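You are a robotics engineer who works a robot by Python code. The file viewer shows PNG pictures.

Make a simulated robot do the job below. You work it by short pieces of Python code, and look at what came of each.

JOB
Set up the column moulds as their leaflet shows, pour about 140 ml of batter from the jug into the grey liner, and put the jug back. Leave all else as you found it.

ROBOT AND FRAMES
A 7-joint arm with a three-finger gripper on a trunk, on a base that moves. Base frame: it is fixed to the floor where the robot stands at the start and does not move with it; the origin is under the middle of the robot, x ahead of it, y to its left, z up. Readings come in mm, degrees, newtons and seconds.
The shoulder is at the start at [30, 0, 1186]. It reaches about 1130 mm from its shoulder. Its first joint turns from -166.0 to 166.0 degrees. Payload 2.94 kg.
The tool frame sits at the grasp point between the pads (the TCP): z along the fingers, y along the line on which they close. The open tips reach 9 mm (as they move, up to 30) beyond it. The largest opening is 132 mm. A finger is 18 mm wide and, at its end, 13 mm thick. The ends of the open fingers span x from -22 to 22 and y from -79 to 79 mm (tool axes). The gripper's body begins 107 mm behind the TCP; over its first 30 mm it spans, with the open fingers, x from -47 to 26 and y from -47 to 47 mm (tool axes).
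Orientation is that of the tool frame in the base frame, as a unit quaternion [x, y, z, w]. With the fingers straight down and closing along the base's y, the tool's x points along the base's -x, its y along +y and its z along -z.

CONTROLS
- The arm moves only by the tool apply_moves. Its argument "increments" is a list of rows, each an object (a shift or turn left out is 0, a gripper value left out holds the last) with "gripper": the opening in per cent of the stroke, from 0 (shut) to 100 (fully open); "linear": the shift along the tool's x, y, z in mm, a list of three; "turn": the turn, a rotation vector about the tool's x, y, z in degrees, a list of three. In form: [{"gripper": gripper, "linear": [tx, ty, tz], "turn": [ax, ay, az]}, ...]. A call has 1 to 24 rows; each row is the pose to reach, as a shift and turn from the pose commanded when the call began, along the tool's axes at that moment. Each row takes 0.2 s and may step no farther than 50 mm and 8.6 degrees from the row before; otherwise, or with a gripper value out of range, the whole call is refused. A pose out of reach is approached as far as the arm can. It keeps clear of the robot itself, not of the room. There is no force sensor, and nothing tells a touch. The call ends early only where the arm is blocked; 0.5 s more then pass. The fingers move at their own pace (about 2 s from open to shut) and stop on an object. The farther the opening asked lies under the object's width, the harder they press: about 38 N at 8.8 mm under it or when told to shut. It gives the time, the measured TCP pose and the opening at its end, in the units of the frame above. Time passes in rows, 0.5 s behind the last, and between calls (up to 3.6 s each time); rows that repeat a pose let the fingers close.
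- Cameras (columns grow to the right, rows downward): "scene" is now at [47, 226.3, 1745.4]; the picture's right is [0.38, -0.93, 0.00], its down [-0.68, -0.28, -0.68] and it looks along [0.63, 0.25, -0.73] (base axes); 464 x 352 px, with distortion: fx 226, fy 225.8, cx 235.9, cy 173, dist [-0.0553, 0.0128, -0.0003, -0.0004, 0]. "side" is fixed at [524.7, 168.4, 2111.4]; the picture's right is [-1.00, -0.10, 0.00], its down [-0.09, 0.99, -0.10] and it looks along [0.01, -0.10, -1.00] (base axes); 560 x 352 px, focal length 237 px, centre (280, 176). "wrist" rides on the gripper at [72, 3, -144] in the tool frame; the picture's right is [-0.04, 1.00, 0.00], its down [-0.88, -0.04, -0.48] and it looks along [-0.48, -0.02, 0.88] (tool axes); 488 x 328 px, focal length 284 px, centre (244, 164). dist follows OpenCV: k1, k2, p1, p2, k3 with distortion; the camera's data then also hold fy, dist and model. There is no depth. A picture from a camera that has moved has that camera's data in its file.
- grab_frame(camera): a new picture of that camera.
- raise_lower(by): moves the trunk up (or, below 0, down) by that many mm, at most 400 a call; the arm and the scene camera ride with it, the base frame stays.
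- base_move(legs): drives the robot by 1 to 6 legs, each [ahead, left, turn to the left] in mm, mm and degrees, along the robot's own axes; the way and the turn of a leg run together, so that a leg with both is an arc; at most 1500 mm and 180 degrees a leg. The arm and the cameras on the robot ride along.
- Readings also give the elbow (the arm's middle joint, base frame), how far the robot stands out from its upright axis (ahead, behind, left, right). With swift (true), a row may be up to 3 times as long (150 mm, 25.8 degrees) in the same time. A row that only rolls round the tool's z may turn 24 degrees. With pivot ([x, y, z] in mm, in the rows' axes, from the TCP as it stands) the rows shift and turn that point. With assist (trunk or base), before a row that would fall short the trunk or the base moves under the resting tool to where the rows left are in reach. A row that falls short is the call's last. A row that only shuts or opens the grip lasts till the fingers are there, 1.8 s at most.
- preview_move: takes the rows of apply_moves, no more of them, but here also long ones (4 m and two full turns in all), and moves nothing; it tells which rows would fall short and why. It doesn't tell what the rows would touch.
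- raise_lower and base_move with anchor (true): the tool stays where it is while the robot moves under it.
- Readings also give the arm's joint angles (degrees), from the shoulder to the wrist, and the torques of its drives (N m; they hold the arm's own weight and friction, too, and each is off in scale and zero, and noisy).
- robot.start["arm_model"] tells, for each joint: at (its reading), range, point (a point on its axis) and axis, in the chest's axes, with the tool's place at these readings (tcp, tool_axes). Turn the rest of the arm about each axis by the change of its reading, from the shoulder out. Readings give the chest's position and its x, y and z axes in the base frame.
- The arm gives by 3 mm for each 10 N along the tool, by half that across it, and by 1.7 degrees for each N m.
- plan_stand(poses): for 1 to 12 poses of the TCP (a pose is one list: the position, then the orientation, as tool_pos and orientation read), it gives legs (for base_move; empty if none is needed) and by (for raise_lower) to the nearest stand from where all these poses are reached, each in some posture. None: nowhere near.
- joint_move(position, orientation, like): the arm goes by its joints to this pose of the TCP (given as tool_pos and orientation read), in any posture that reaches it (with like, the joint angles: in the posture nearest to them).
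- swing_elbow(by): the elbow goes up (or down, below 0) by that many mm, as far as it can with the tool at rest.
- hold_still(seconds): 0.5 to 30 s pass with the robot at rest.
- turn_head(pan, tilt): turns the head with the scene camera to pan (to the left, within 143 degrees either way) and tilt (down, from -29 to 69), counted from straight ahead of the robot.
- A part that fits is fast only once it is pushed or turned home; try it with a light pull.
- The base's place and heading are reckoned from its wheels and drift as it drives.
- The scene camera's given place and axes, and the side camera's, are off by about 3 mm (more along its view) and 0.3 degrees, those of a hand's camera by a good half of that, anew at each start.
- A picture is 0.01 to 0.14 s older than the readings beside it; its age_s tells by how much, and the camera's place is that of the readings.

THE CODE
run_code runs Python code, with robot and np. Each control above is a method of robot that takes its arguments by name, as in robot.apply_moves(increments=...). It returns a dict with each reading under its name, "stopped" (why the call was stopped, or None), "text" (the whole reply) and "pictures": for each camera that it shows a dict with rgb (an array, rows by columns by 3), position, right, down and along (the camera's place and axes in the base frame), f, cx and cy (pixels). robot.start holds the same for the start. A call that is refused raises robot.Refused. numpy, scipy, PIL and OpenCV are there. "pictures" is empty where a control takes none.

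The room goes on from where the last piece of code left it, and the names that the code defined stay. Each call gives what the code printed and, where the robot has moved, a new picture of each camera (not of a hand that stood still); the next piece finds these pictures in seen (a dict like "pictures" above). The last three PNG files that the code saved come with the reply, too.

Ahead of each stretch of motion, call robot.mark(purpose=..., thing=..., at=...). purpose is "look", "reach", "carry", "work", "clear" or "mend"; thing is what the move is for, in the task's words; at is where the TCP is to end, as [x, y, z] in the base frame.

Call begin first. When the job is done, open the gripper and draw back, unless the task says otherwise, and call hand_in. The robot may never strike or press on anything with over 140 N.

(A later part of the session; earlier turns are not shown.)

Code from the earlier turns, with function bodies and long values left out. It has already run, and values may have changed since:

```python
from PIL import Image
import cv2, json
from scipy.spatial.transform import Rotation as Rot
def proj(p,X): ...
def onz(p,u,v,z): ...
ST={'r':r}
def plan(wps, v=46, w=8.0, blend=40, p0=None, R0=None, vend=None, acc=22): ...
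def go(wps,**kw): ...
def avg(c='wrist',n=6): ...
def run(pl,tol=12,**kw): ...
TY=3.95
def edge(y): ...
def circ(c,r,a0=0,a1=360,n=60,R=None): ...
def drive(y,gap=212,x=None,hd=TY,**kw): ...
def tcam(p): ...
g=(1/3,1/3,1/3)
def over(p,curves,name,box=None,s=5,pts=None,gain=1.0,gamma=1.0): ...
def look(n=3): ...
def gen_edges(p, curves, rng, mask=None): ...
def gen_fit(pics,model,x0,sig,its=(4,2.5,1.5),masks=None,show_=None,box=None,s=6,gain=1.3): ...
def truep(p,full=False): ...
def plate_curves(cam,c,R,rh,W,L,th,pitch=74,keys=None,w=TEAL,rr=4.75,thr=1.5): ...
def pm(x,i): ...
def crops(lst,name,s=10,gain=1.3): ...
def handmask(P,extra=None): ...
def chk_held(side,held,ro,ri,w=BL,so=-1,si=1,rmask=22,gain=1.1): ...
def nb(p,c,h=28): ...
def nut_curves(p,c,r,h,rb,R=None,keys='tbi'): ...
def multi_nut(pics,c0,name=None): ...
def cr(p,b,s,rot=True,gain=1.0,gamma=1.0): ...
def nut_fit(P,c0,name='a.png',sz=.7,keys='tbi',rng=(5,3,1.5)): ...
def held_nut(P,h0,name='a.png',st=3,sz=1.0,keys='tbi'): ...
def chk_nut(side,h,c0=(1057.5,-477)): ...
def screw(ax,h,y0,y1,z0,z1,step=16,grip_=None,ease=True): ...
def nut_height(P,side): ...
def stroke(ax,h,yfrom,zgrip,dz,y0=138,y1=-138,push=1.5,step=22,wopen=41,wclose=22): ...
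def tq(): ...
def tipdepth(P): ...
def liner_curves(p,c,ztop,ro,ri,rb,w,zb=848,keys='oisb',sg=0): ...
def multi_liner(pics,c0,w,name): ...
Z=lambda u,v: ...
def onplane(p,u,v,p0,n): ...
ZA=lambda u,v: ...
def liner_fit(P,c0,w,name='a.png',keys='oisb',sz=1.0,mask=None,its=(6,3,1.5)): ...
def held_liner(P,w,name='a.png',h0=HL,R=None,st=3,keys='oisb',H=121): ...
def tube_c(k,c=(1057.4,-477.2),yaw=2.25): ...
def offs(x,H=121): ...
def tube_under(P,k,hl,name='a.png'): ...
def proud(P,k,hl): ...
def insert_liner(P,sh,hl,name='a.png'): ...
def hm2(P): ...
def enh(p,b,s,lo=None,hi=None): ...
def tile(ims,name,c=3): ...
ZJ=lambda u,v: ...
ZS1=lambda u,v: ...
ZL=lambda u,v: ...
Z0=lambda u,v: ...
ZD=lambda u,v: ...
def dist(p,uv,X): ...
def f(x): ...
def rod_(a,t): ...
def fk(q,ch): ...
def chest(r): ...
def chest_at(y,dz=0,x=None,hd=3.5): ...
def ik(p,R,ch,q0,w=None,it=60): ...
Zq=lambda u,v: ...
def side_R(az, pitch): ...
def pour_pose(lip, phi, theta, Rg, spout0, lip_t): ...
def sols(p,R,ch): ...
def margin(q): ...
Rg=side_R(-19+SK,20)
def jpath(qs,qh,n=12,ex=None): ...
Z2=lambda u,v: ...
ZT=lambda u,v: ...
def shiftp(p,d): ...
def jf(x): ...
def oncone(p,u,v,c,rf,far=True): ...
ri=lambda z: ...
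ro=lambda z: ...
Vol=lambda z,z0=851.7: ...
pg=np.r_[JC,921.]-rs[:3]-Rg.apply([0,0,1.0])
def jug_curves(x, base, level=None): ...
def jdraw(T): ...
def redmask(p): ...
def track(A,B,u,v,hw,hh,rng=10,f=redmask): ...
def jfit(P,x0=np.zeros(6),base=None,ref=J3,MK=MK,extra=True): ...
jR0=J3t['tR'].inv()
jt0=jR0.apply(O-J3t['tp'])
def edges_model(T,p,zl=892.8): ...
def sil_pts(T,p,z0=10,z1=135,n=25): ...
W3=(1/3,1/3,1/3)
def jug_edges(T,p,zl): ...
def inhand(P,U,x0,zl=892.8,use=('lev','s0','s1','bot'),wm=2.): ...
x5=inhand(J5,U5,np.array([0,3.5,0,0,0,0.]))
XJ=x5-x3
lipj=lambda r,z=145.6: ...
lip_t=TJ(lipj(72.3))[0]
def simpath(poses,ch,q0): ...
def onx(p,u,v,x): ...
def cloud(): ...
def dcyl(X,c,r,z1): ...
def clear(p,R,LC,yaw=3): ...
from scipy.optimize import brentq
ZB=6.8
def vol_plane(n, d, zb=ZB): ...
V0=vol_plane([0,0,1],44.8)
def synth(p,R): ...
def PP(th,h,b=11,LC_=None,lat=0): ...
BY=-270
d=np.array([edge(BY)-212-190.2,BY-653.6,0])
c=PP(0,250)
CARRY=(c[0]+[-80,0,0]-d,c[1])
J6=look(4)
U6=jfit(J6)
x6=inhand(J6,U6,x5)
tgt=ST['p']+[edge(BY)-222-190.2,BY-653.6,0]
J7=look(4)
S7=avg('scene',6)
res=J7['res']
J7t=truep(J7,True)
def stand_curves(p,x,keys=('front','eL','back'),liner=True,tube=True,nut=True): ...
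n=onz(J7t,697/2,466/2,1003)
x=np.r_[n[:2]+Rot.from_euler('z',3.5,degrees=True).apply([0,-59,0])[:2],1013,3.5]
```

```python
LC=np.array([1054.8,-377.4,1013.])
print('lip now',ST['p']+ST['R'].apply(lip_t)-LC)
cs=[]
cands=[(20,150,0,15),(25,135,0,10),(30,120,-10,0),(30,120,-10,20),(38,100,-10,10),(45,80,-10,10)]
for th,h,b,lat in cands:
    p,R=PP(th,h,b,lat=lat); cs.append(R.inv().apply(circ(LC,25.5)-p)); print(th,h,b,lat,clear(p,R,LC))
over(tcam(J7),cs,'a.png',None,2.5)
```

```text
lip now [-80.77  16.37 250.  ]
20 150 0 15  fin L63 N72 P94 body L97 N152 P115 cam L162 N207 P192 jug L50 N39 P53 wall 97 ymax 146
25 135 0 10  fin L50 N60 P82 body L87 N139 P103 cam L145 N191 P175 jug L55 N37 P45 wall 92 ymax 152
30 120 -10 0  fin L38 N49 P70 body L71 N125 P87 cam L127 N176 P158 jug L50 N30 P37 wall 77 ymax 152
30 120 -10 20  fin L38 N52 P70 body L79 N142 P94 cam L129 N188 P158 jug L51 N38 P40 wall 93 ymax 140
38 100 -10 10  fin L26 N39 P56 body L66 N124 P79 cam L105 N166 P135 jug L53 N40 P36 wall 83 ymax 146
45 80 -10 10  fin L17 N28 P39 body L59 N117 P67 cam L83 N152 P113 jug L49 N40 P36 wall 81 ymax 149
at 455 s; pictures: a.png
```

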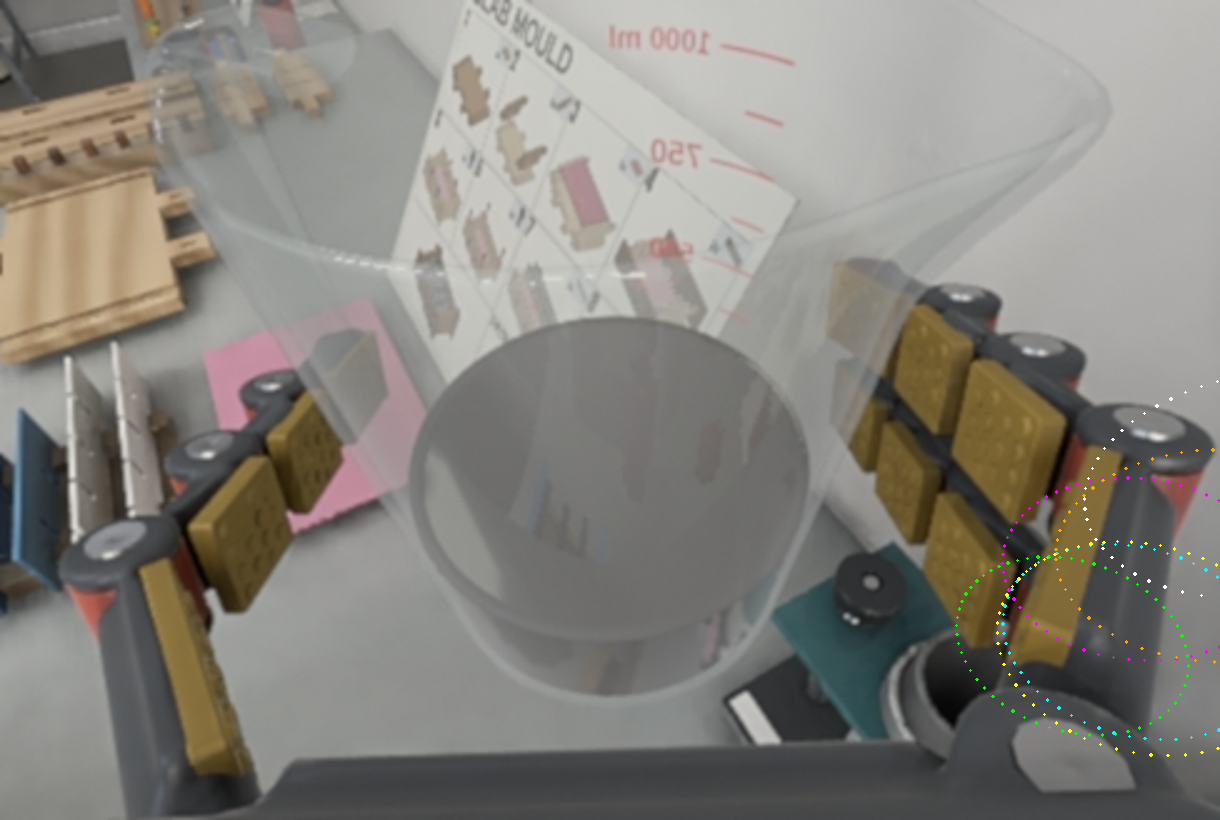

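```python
cs=[]
cands=[(0,195,11,25),(3,190,5,25),(5,180,0,25),(0,200,20,35),(8,175,-5,25),(5,185,11,10)]
for th,h,b,lat in cands:
    p,R=PP(th,h,b,lat=lat); cs.append(R.inv().apply(circ(LC,25.5)-p)); print(th,h,b,lat,(p+R.apply(lip_t)-LC).round(),clear(p,R,LC))
over(tcam(J7),cs,'a.png',(260,170,460,328),6)
```

```text
0 195 11 25 [-26.  -8. 195.]  fin L95 N106 P127 body L131 N188 P152 cam L216 N251 P244 jug L50 N58 P81 wall 113 ymax 127
3 190 5 25 [-22. -12. 190.]  fin L92 N103 P123 body L126 N185 P147 cam L209 N247 P238 jug L47 N56 P77 wall 109 ymax 127
5 180 0 25 [-19. -16. 180.]  fin L83 N94 P114 body L117 N180 P138 cam L198 N239 P227 jug L39 N47 P68 wall 106 ymax 125
0 200 20 35 [-40.  -7. 200.]  fin L102 N113 P132 body L143 N198 P162 cam L224 N259 P251 jug L59 N65 P86 wall 126 ymax 128
8 175 -5 25 [-16. -20. 175.]  fin L79 N91 P111 body L113 N178 P133 cam L191 N236 P221 jug L37 N45 P65 wall 103 ymax 125
5 185 11 10 [-15.   2. 185.]  fin L89 N97 P119 body L119 N169 P140 cam L202 N235 P231 jug L46 N51 P73 wall 101 ymax 143
at 455 s; pictures: a.png
```

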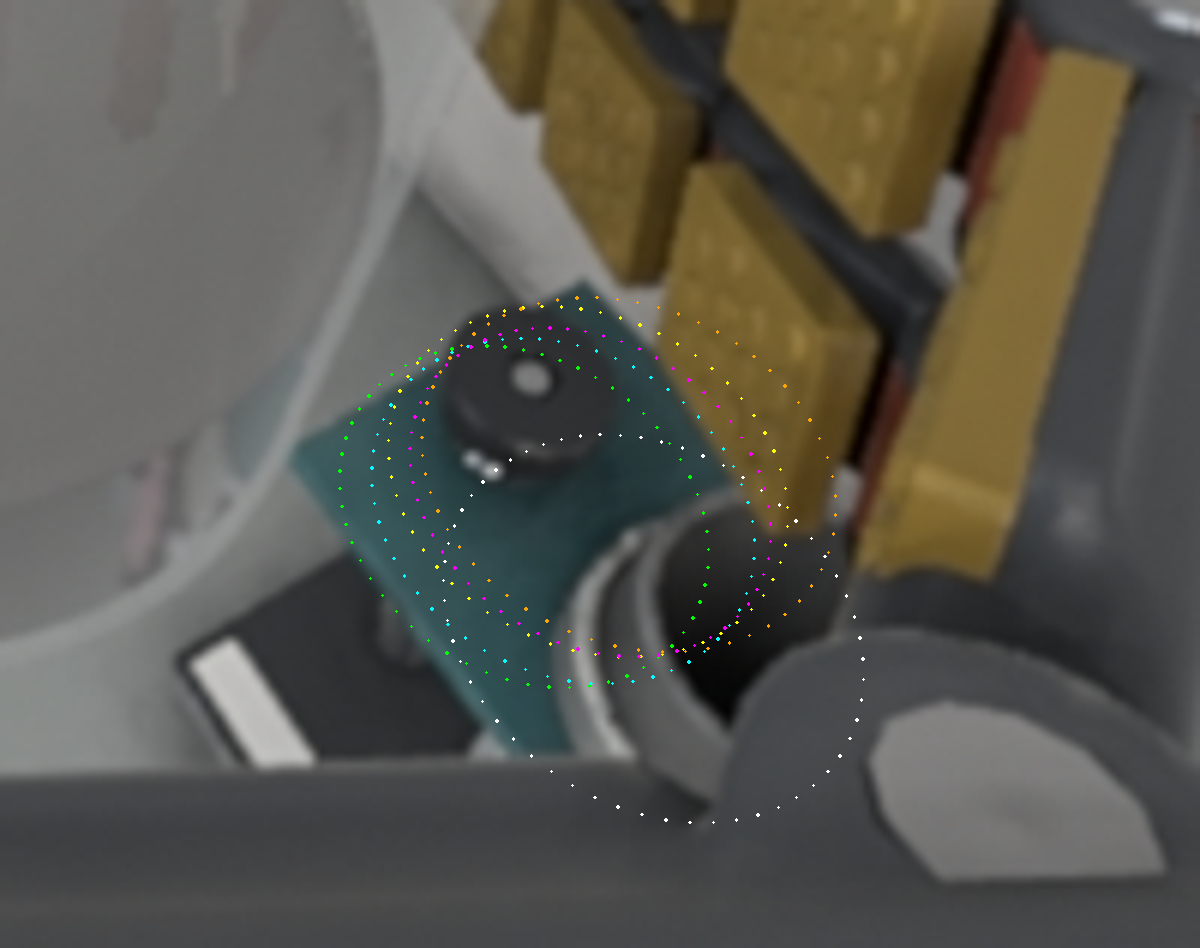

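```python
PM=PP(0,194,11,lat=22)
robot.mark(purpose='carry',thing='jug',at=[float(x) for x in PM[0]])
r=go([PM],v=30,w=5,acc=10)
J8=look(6); print(J8['res']); J8t=truep(J8,True)
U8=jfit(J8); x8=inhand(J8,U8,x5); print(x8-x5)
over(J8t,[v[0] for v in stand_curves(J8t,np.r_[LC,3.3]).values()],'a.png',(280,190,420,310),9)
```

```text
t 456.7 pos [984.4, -332.0, 1136.2] q [0.695, 0.434, 0.486, -0.305] w 113.6 J [30.0, 29.3, 41.9, 69.3, 77.0, 74.7, 41.1] T [-3.42, -35.57, -25.54, -12.48, 2.17, 2.98, -0.05] elbow [600.0, -430.4, 1524.9] base [272.6, -285.1, 4.1] trunk [-360.0, 180.0]  
res cam [ 0.26 -1.87  1.94  0.03  0.11  0.07] tool [-0.85 -0.74  2.03  0.06  0.11  0.05] mean [-0.16 -1.31  0.97  0.09  0.06 -0.04]
[-0.3  -1.31  1.99  0.05  0.11  0.06]
[0.98, 0.98, 0.99, 0.97, 0.98, 0.99, 0.99, 0.98]
[-0.64  2.6   0.35  0.09 -0.28  0.53] [0.1  0.06 0.13 0.09 0.11 0.15] 140
[ 0.07 -0.02 -0.   -0.1   0.15 -0.06]
at 457 s; pictures: scene, wrist, side, a.png
```

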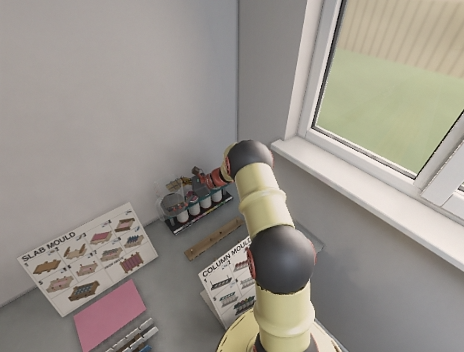

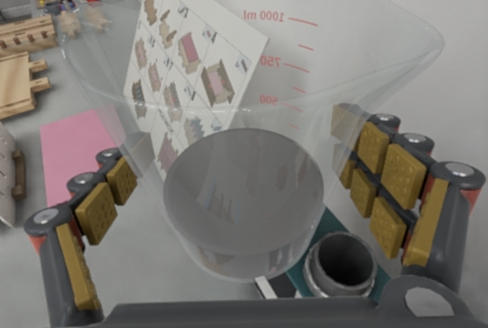

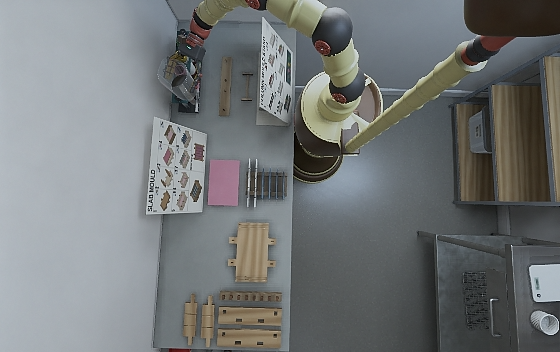

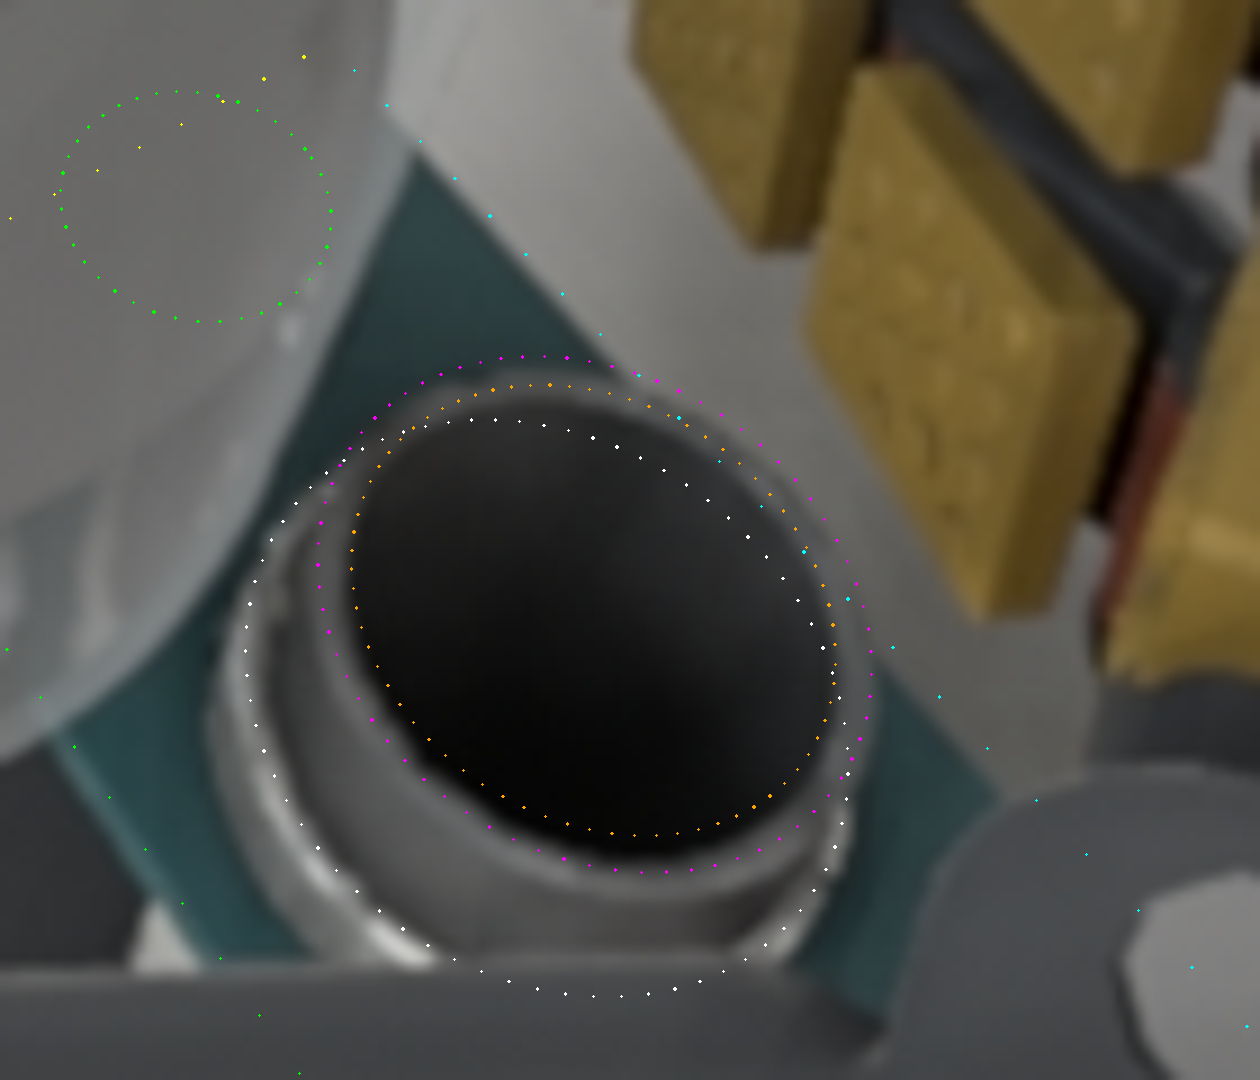

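```python
hm=np.zeros((328,488),bool)
cv2.fillPoly(hm.view(np.uint8),[np.array([[100,328],[112,300],[376,294],[384,278],[402,270],[402,260],[386,262],[366,228],[372,195],[350,165],[330,105],[488,100],[488,328]])],1)
cv2.fillPoly(hm.view(np.uint8),[np.array([[150,200],[200,276],[250,286],[290,273],[312,250],[330,200],[345,150],[150,120]])],1)
def lm(P):
    def m(x,i):
        d=stand_curves(P[i],np.r_[x[:3],x[3]],keys=('front','back','eL') if i==0 and len(P)>1 else('front','back'),liner=False,tube=False,nut=False)
        d['li']=(circ(x[:3],x[4],0,355,72),g,-1,2); return d
    return m
for P in([J7t,J8t],[J7,J8]):
    x=gen_fit(P,lm(P),[1054,-379,1013,3.3,22.4],[5,5,5,1,.6],its=(4,2.5,1.5),masks=[hm,hm],show_='a.png',box=(280,190,420,310),s=9)
P=[J8]; x=gen_fit(P,lm(P),[1054,-379,1013,3.3,22.4],[5,5,5,1,.6],its=(4,2.5,1.5),masks=[hm])
print(J8['tp'],ST['p'])
```

```text
fit [1052.88 -378.99 1013.87    2.79   22.54] sd [0.5  0.22 1.   0.33 0.1 ] [{'front': 9, 'back': 2, 'eL': 6, 'li': 22}, {'front': 3, 'back': 8, 'li': 72}] rms 0.25
fit [1055.94 -376.55 1006.33    4.24   23.15] sd [0.7  0.31 1.42 0.37 0.13] [{'front': 7, 'back': 2, 'eL': 2, 'li': 22}, {'front': 4, 'back': 7, 'li': 72}] rms 0.31
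fit [1053.28 -377.93 1012.16    3.53   22.53] sd [0.73 0.37 1.55 0.5  0.16] [{'front': 4, 'back': 8, 'li': 72}] rms 0.15
[ 985.25 -331.26 1134.17] [ 985.25 -331.26 1134.17]
at 457 s; pictures: a.png
```

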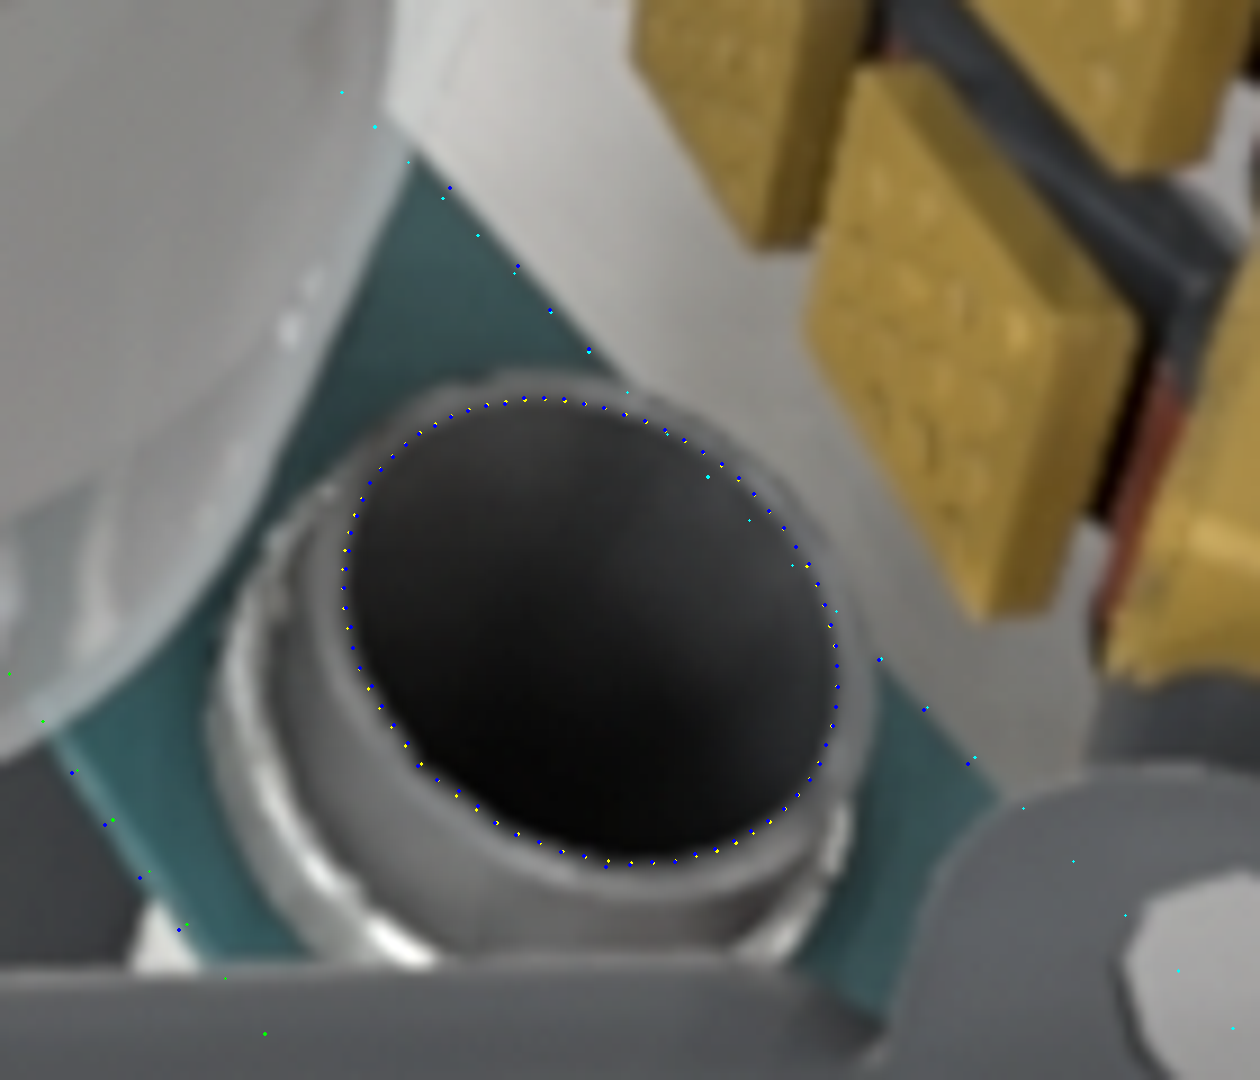

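```python
LC=np.array([1053.2,-378.0,1012.3])
w=[PP(16,160,11,lat=12),PP(32,114,11,lat=4),PP(48,64,11,lat=1)]
pl=plan(w,v=24,w=3.6,acc=9,blend=30)
for a,b,_ in pl[::2]+pl[-1:]: print(clear(a,b,LC))
robot.mark(purpose='work',thing='pour batter from the jug into the grey liner',at=[float(x) for x in w[-1][0]])
r=run(pl,tol=22)
J9=look(6); print(J9['res']); J9t=truep(J9,True); S9=avg('scene',6); SD9=avg('side',6)
Image.fromarray(J9['rgb']).resize((1464,984),Image.BICUBIC).save('a.png')
im=Image.new('RGB',(1600,800)); im.paste(enh(S9,(130,160,230,260),8),(0,0)); im.paste(enh(SD9,(140,40,240,140),8),(800,0)); im.save('b.png')
```

```text
fin L93 N103 P124 body L127 N182 P147 cam L212 N246 P240 jug L48 N56 P78 wall 108 ymax 131
 fin L84 N93 P115 body L118 N171 P137 cam L197 N233 P225 jug L46 N49 P69 wall 105 ymax 141
 fin L75 N81 P103 body L109 N158 P126 cam L180 N217 P208 jug L51 N43 P60 wall 102 ymax 151
 fin L61 N69 P91 body L99 N144 P113 cam L160 N199 P188 jug L60 N42 P51 wall 98 ymax 158
 fin L47 N56 P75 body L88 N130 P99 cam L138 N180 P166 jug L65 N46 P43 wall 95 ymax 163
 fin L34 N40 P60 body L76 N118 P86 cam L116 N161 P144 jug L66 N49 P40 wall 91 ymax 166
 fin L25 N28 P44 body L65 N108 P73 cam L94 N144 P120 jug L62 N47 P42 wall 88 ymax 168
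 fin L19 N21 P30 body L57 N100 P62 cam L74 N130 P100 jug L55 N44 P42 wall 85 ymax 172
 fin L17 N20 P27 body L55 N99 P60 cam L70 N127 P95 jug L53 N43 P41 wall 85 ymax 173
t 460.4 pos [979.6, -294.9, 1077.9] q [0.668, 0.165, 0.397, -0.608] w 113.6 J [28.5, 50.3, 37.1, 62.7, 87.0, 95.3, 72.5] T [-3.29, -38.58, -23.4, -9.84, 1.89, 3.44, -0.07] elbow [661.6, -445.2, 1405.8] base [272.6, -285.1, 4.1] trunk [-360.0, 180.0]  
res cam [ 0.08 -2.01  1.85  0.07  0.21 -0.08] tool [-0.03 -0.5  -0.99 -0.03  0.16  0.03] mean [ 0.43 -1.34  0.78  0.1   0.09 -0.05]
[ 0.02 -1.25  0.43  0.02  0.19 -0.03]
at 460 s; pictures: scene, wrist, side, a.png, b.png
```

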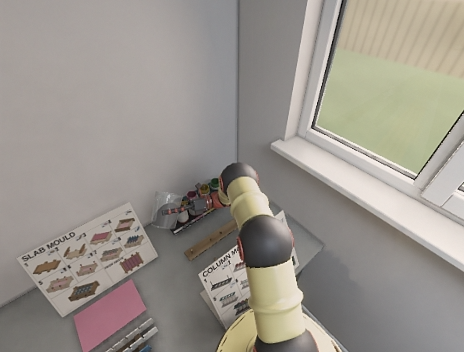

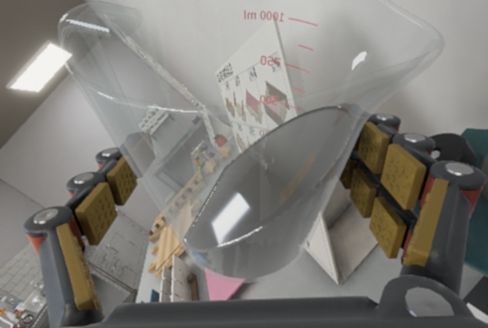

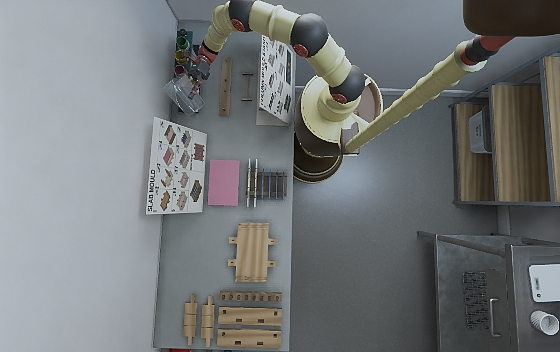

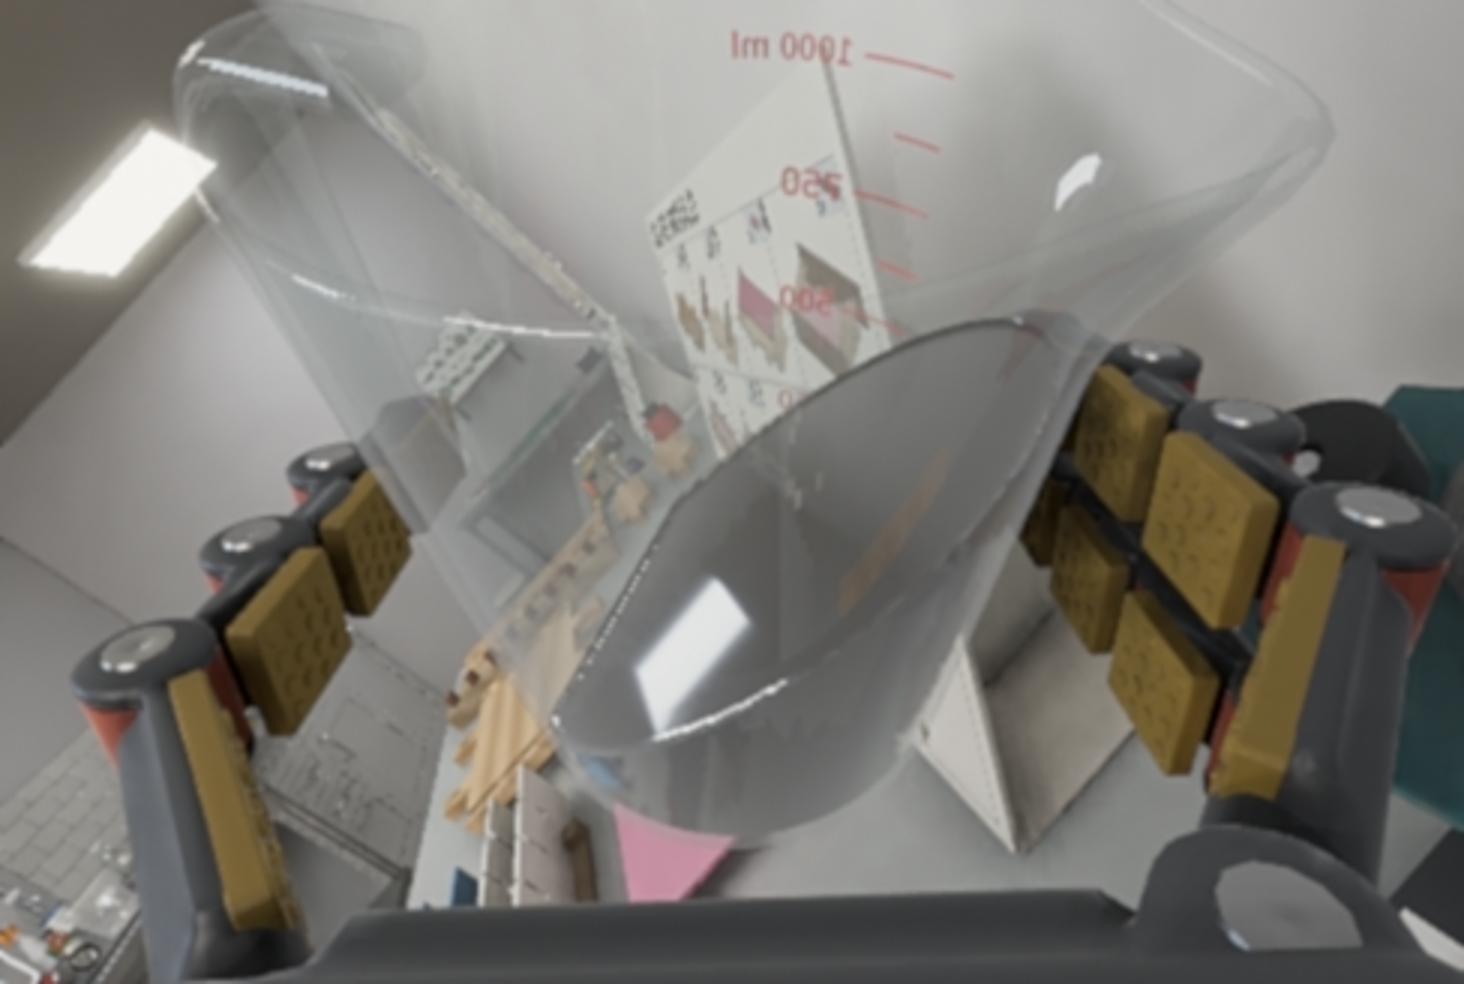

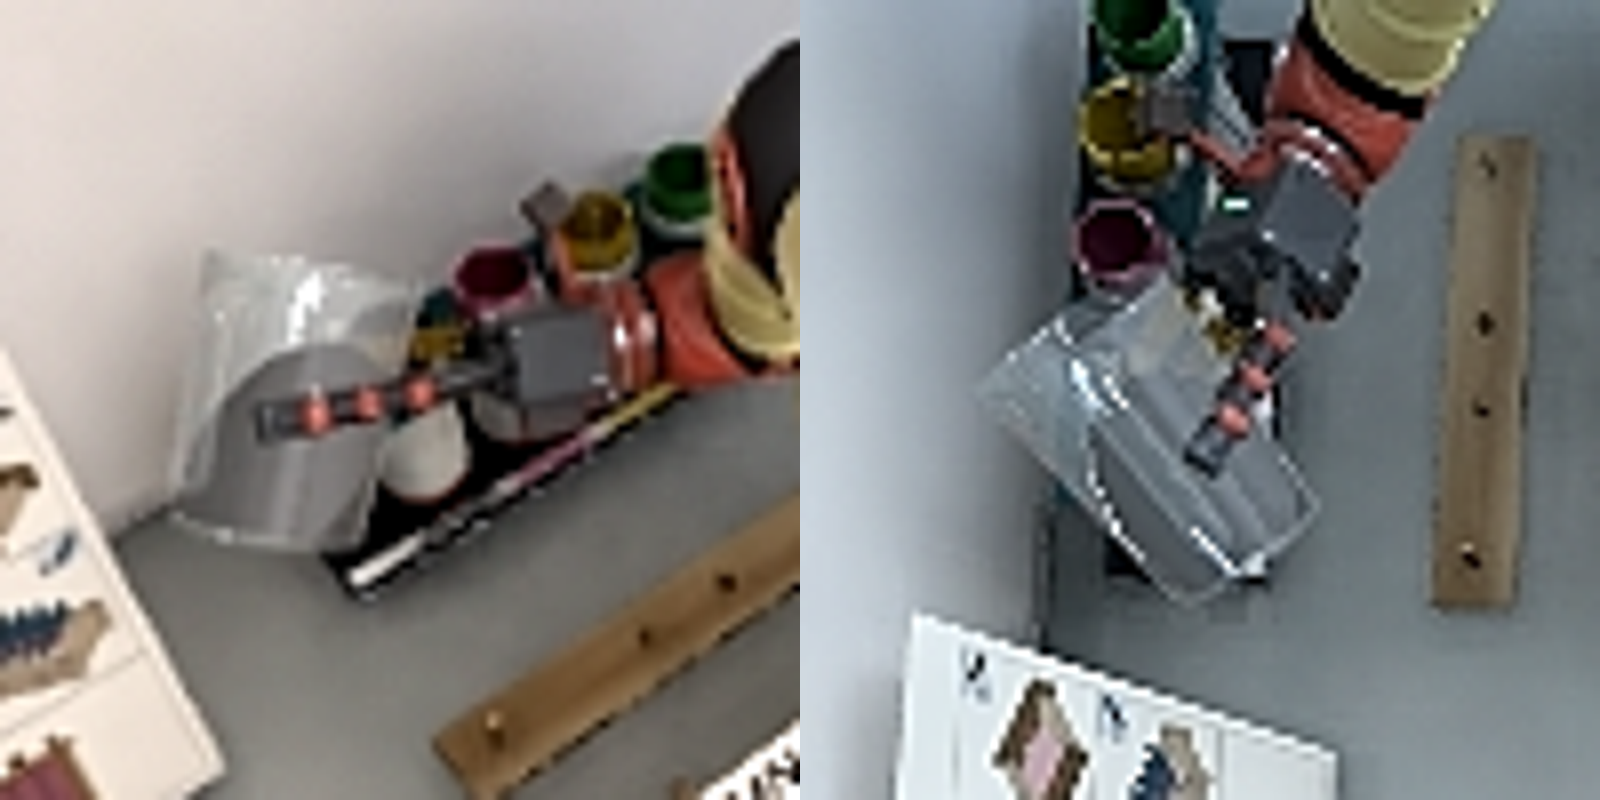

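```python
def jug_up(P,xj):
    # the vertical in the jug's frame, and the map jug->tool
    T=jug_curves(xj,(jt0,jR0)); Tm=T(np.array([[0,0,0],[1,0,0],[0,1,0],[0,0,1.]])); Rm=(Tm[1:]-Tm[0]).T
    Pt=truep(P,True); return Rm.T@Pt['tR'].inv().apply([0,0,1.]),T
def waterline(n,d,a0,a1,N=60,dr=0):
    a=np.radians(np.linspace(a0,a1,N)); k=10.3/142.9; r0=ri(848.)+dr; e=n[0]*np.cos(a)+n[1]*np.sin(a)
    z=(d-r0*e)/(n[2]+k*e); r=r0+k*z; return np.stack([r*np.cos(a),r*np.sin(a),z],1)
def d_of(n,V): return brentq(lambda d:vol_plane(n,d)-V,-60,150)
U9=jfit(J9); print(U9-U8)
n9,T9=jug_up(J9,XJ); print(n9,np.degrees(np.arccos(n9[2])),np.degrees(np.arctan2(-n9[1],-n9[0])))
d9=d_of(n9,V0); Wl=waterline(n9,d9,-180,180,150); Wl=Wl[Wl[:,2]>ZB]
tocam=lambda X,P:truep(P,True)['tR'].inv().apply(X-truep(P,True)['tp'])
LCt=np.array([1052.9,-379.0,1013.5])
over(tcam(J9),[T9(Wl)]+[tocam(v[0],J9) for v in stand_curves(J9t,np.r_[LCt,3.0]).values()],'a.png',(160,60,488,300),4.5)
```

```text
[0.96, 0.96, 0.98, 0.96, 0.9, 0.98, 0.99, 0.85]
[[-0.12 -0.25]
 [ 0.12  0.12]
 [ 0.    0.  ]
 [-0.38 -0.12]
 [ 0.    0.12]
 [ 0.    0.  ]
 [ 0.25  0.12]
 [ 0.88  0.12]]
[0.23 0.71 0.67] 47.92161019139432 -108.13736732983949
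at 460 s; pictures: a.png
```

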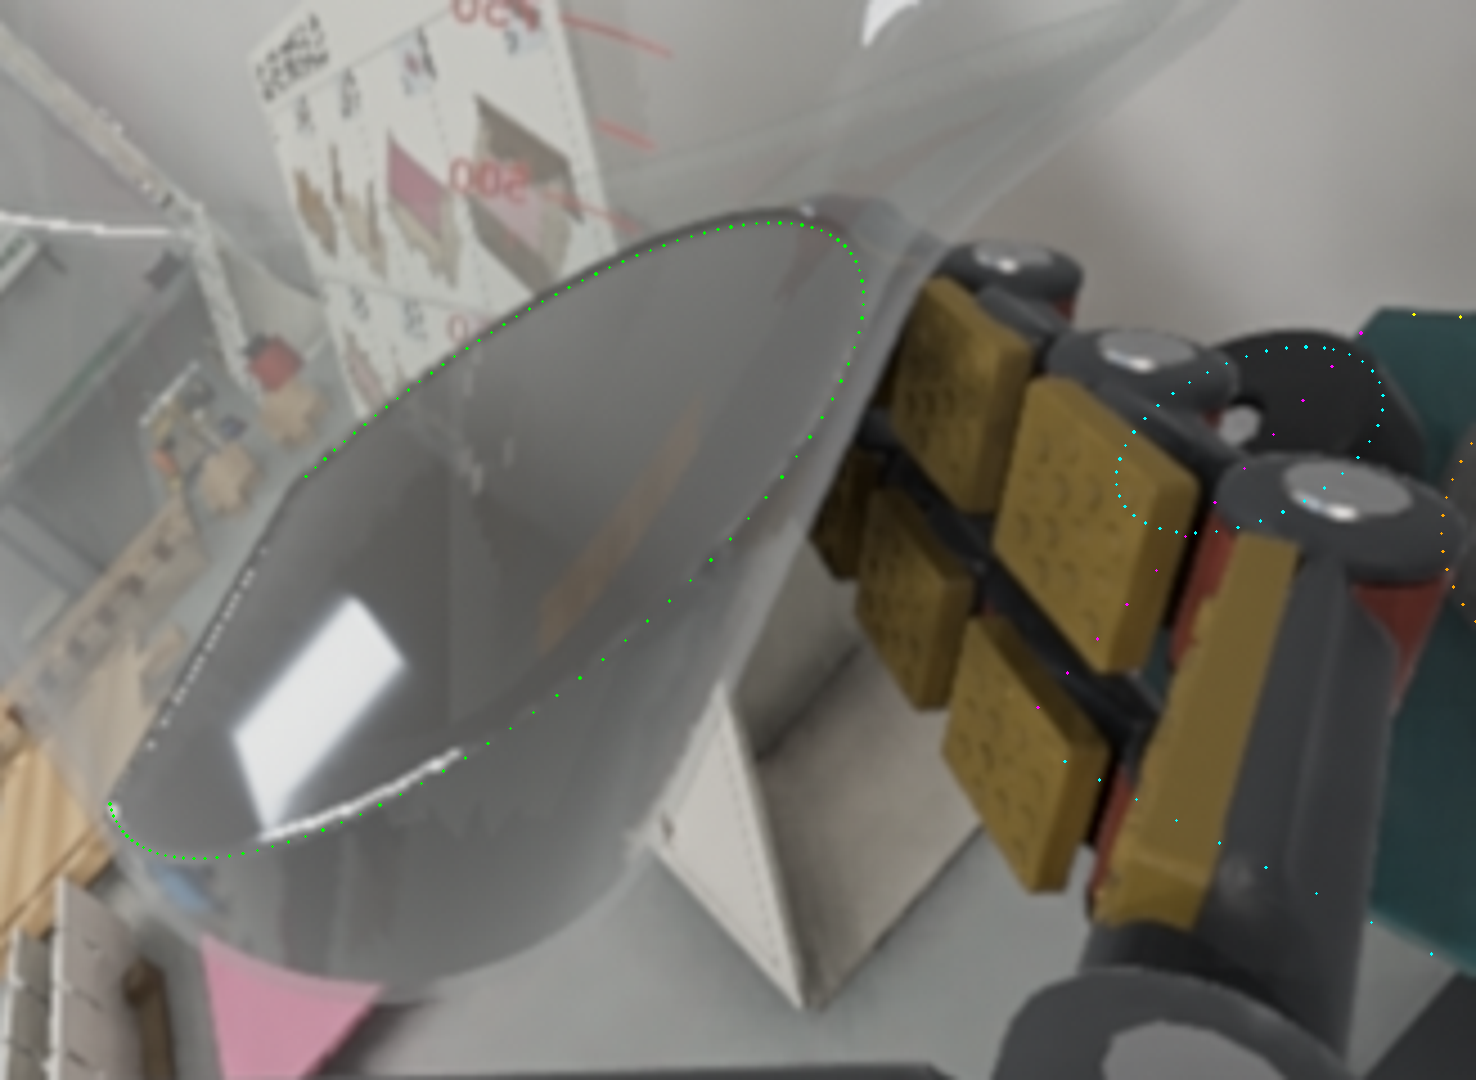

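```python
def lev_curves(T,n,d,dr=0,zb=ZB,zmax=108):
    far=waterline(n,d,-100,40,70,dr); far=far[(far[:,2]>zb+3)&(far[:,2]<zmax)]
    near=waterline(n,d,100,245,70,dr); near=near[(near[:,2]>zb+3)&(near[:,2]<zmax)]
    m=np.hypot(n[0],n[1]); e=np.array([n[0],n[1],0])/m; s=(d-n[2]*zb)/m; hl=np.sqrt(max(ri(848+zb)**2-s*s,1))
    ch=np.array([0,0,zb])+s*e+np.linspace(-hl+4,hl-4,30)[:,None]*np.array([-e[1],e[0],0])
    return far,near,ch
def lev_fit(P,V,xj=None,name='a.png',box=(160,30,460,290),use=(0,2),rngs=(5,3,2),s=4.5,zmax=108,ret=False):
    xj=XJ if xj is None else xj; n,T=jug_up(P,xj); p=tcam(P); d=d_of(n,V); out=[]; pts=[]; cs=[]
    for k in use:
        dd=d
        for rng in rngs:
            C=lev_curves(T,n,dd,zmax=zmax)[k]; X=T(C); E=gen_edges(p,{'a':(X,W3,0,1.5)},rng)
            idx=[e[1] for e in E]; Ue=np.array([e[2] for e in E]); N=np.array([e[3] for e in E])
            # image shift per mm of level
            if k<2:
                a=np.degrees(np.arctan2(C[:,1],C[:,0])); C2=np.vstack([waterline(n,dd+1,x,x,1) for x in a])
            else: C2=C+np.array([n[0],n[1],0])/(n[0]**2+n[1]**2)
            gk=np.sum((proj(p,T(C2))-proj(p,X))[idx]*N,1); rs=np.sum((Ue-proj(p,X)[idx])*N,1)/gk
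            dd+=np.median(rs)
        out.append(vol_plane(n,dd)); pts.append(Ue); cs.append(T(lev_curves(T,n,dd,zmax=zmax)[k]))
        print(['far','near','chord'][k],'V %.1f'%out[-1],'d %.2f'%dd,'n',len(E),'px/mm %.2f'%np.abs(gk).mean(),'profile',[round(float(np.median(c)),2) for c in np.array_split(rs,4)])
    th=np.degrees(np.arccos(n[2])); print('tilt %.2f'%th,'lip above level: spout %.1f'%(n@lipj(71.3)-dd),'cone %.1f'%(n@lipj(57.9,146.6)-dd))
    if name: over(p,cs,name,box,s,pts=np.vstack(pts))
    return out
lev_fit(J9,V0,use=(0,1,2),box=(160,80,400,280),s=6)
```

```text
far V 302.1 d 29.27 n 59 px/mm 1.68 profile [-0.04, 0.23, 0.0, -0.46]
near V 303.2 d 29.37 n 56 px/mm 0.85 profile [0.36, -0.12, 0.77, -0.43]
chord V 296.5 d 28.76 n 30 px/mm 1.57 profile [0.41, -0.3, -1.06, -0.18]
tilt 47.92 lip above level: spout 15.9 cone 26.5
at 460 s; pictures: a.png
```

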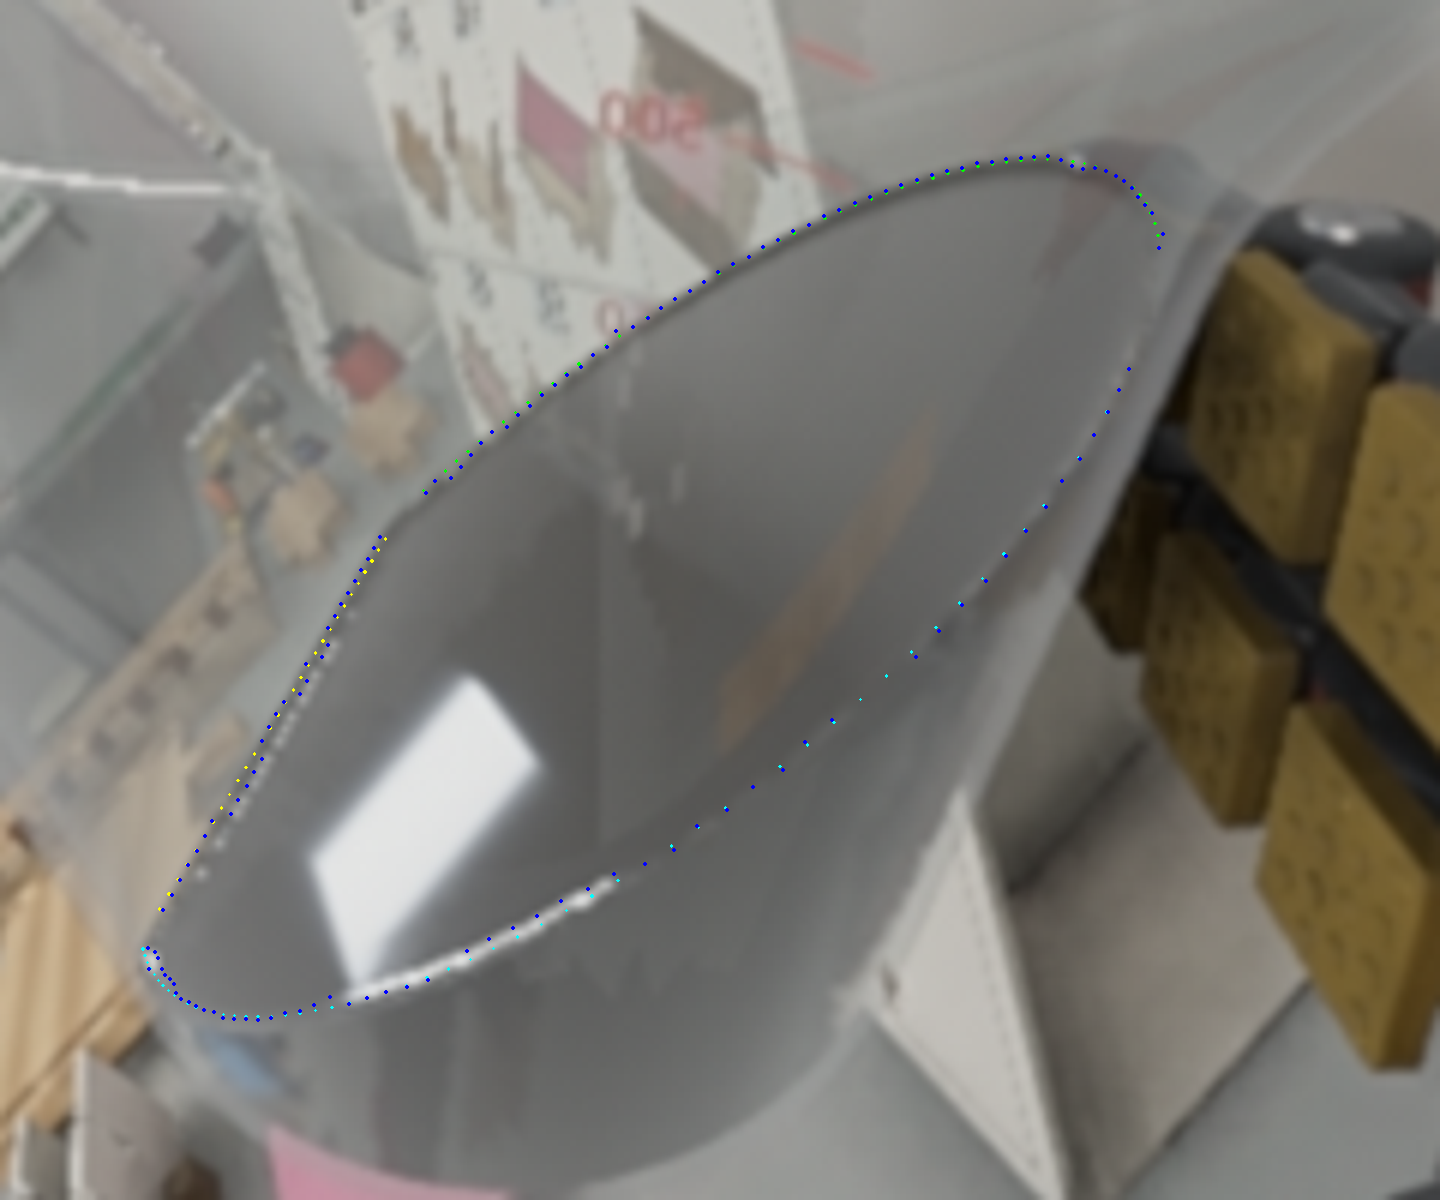

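```python
def up_fit(P,zl,xj,name=None,a0=-100,a1=100):
    n,T=jug_up(P,xj); p=tcam(P); d=zl*n[2]
    for rng in(5,3,2):
        C=waterline(n,d,a0,a1,70); X=T(C); E=gen_edges(p,{'a':(X,W3,0,1.5)},rng); idx=[e[1] for e in E]; Ue=np.array([e[2] for e in E]); N=np.array([e[3] for e in E])
        gk=np.sum((proj(p,T(waterline(n,d+1,a0,a1,70)))-proj(p,X))[idx]*N,1); rs=np.sum((Ue-proj(p,X)[idx])*N,1)
        d+=np.median((rs/gk)[np.abs(gk)>.5])
    print('d %.2f V %.1f tilt %.2f'%(d,vol_plane(n,d),np.degrees(np.arccos(n[2]))),[round(float(np.median(c)),2) for c in np.array_split(rs,5)])
    if name: over(p,[T(waterline(n,d,-180,180,90))],name,(140,100,350,300),6,pts=Ue)
    return vol_plane(n,d)
for xj in(XJ,x8):
    up_fit(J8,44.8,xj); up_fit(J8,44.8,xj,a0=120,a1=250); lev_fit(J9,V0,xj,None,use=(0,1,2))
im=Image.new('RGB',(1500,1000)); im.paste(enh(J8,(200,110,325,150),12),(0,0)); im.paste(enh(J9,(245,90,370,130),12),(0,500)); im.save('a.png')
```

```text
d 45.19 V 292.0 tilt 0.28 [0.9, -0.1, -0.2, -0.1, 0.5]
d 43.75 V 280.5 tilt 0.28 [1.1, 0.9, -0.2, 0.25, 0.9]
far V 302.1 d 29.27 n 59 px/mm 1.68 profile [-0.04, 0.23, 0.0, -0.46]
near V 303.2 d 29.37 n 56 px/mm 0.85 profile [0.36, -0.12, 0.77, -0.43]
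chord V 296.5 d 28.76 n 30 px/mm 1.57 profile [0.41, -0.3, -1.06, -0.18]
tilt 47.92 lip above level: spout 15.9 cone 26.5
d 45.55 V 295.1 tilt 0.25 [0.1, -0.25, -0.2, 0.0, 0.3]
d 46.41 V 301.8 tilt 0.25 [0.2, 0.5, -0.1, 0.2, 0.4]
far V 306.2 d 29.50 n 55 px/mm 1.65 profile [-0.47, 0.18, 0.08, -0.54]
near V 324.1 d 31.09 n 50 px/mm 0.96 profile [-0.33, -0.09, 0.16, 0.19]
chord V 299.5 d 28.90 n 30 px/mm 1.57 profile [0.47, -0.23, -0.87, -0.12]
tilt 48.09 lip above level: spout 15.3 cone 25.9
at 460 s; pictures: a.png
```

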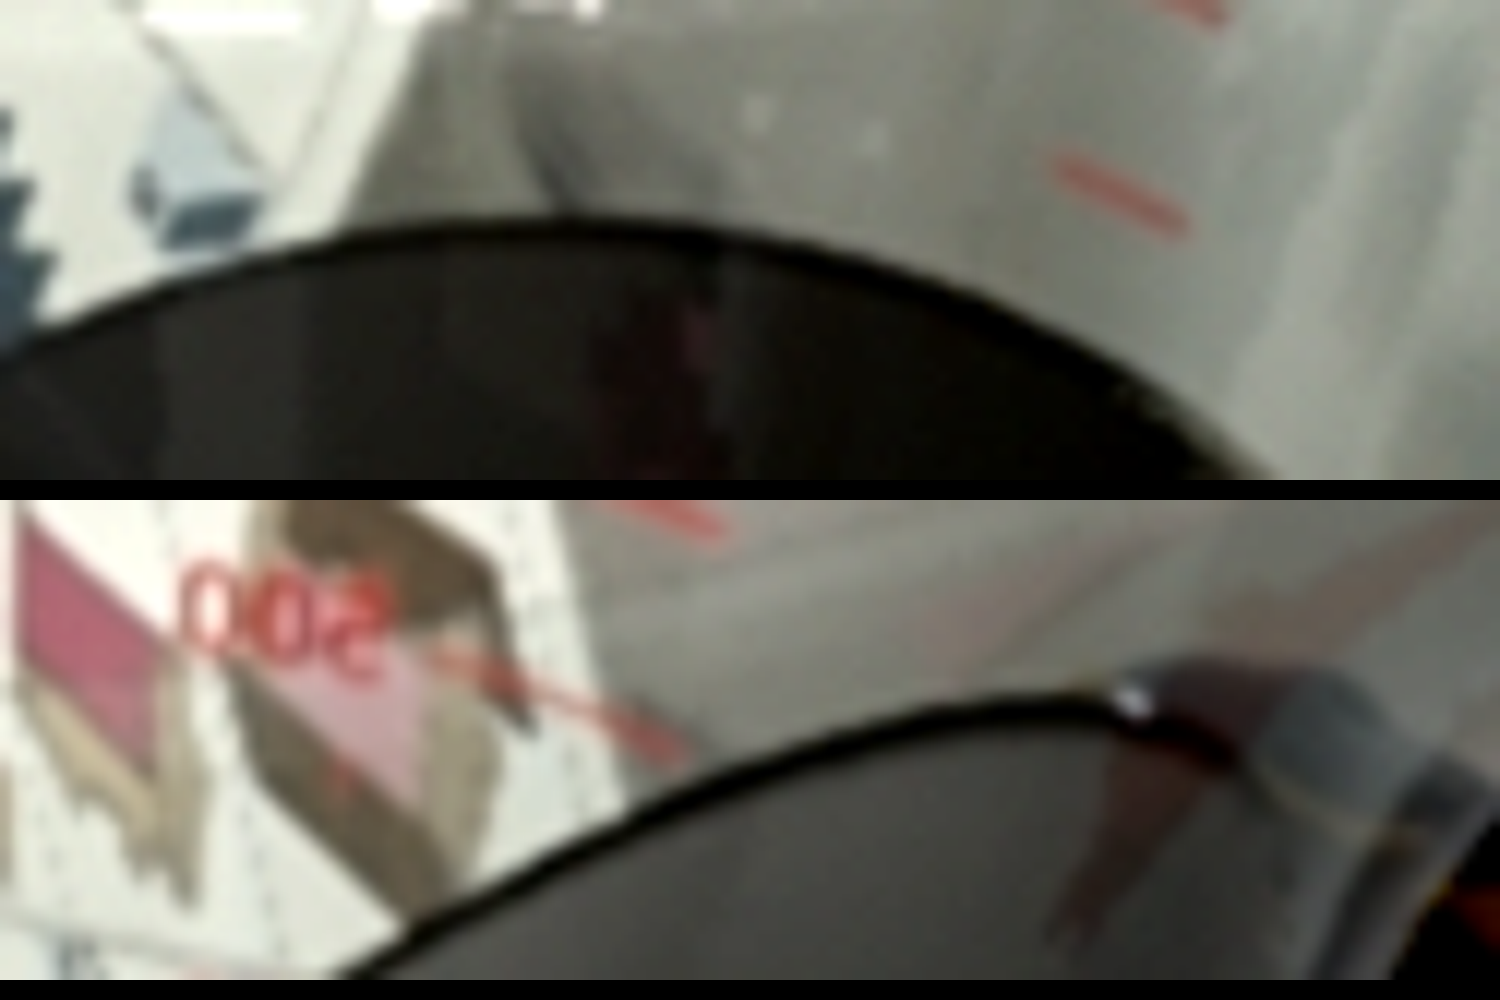

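```python
def pour_to(th0,h0,th,h,n,b0=11,b=11,lat=1,hold=0):
    s=np.arange(1,n+1)/n
    pl=[(*PP(th0+(th-th0)*t,h0+(h-h0)*t,b0+(b-b0)*t,lat=lat),None) for t in s]
    return pl
pl=[(*PP(t,h,11,lat=1),None) for t,h in((49.5,60.5),(51.5,56),(53.3,52),(54.7,48.5),(55.5,46.8),(56,46))]
print(clear(*pl[-1][:2],LC))
robot.mark(purpose='work',thing='pour batter from the jug into the grey liner',at=[float(x) for x in pl[-1][0]])
r=run(pl,tol=22)
Q1=look(4); print(Q1['res']); Q1t=truep(Q1,True)
lev_fit(Q1,302,use=(0,2),name=None)
over(tcam(Q1),[tocam(v[0],Q1) for v in stand_curves(Q1t,np.r_[LCt,3.0]).values()],'a.png',(160,0,488,300),4.5)
```

```text
fin L9 N16 P19 body L51 N94 P52 cam L52 N116 P74 jug L41 N39 P42 wall 82 ymax 174
t 461.9 pos [978.4, -297.0, 1075.4] q [0.652, 0.119, 0.374, -0.649] w 113.6 J [28.4, 53.4, 36.1, 61.8, 89.2, 98.5, 78.2] T [-3.1, -39.26, -22.7, -9.71, 1.94, 3.68, -0.12] elbow [667.9, -448.1, 1388.3] base [272.6, -285.1, 4.1] trunk [-360.0, 180.0]  
res cam [-0.36 -2.41  0.92 -0.18 -0.06  0.18] tool [-2.09 -1.57  0.58 -0.23  0.02  0.3 ] mean [ 0.17 -1.41  0.82  0.05  0.09 -0.01]
[-1.22 -1.99  0.75 -0.2  -0.02  0.24]
far V 282.1 d 20.88 n 38 px/mm 1.69 profile [-0.26, -0.15, -0.07, 0.17]
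chord V 289.8 d 21.55 n 28 px/mm 1.47 profile [0.0, -0.14, -0.07, -0.06]
tilt 55.62 lip above level: spout 1.8 cone 13.5
at 462 s; pictures: scene, wrist, side, a.png
```

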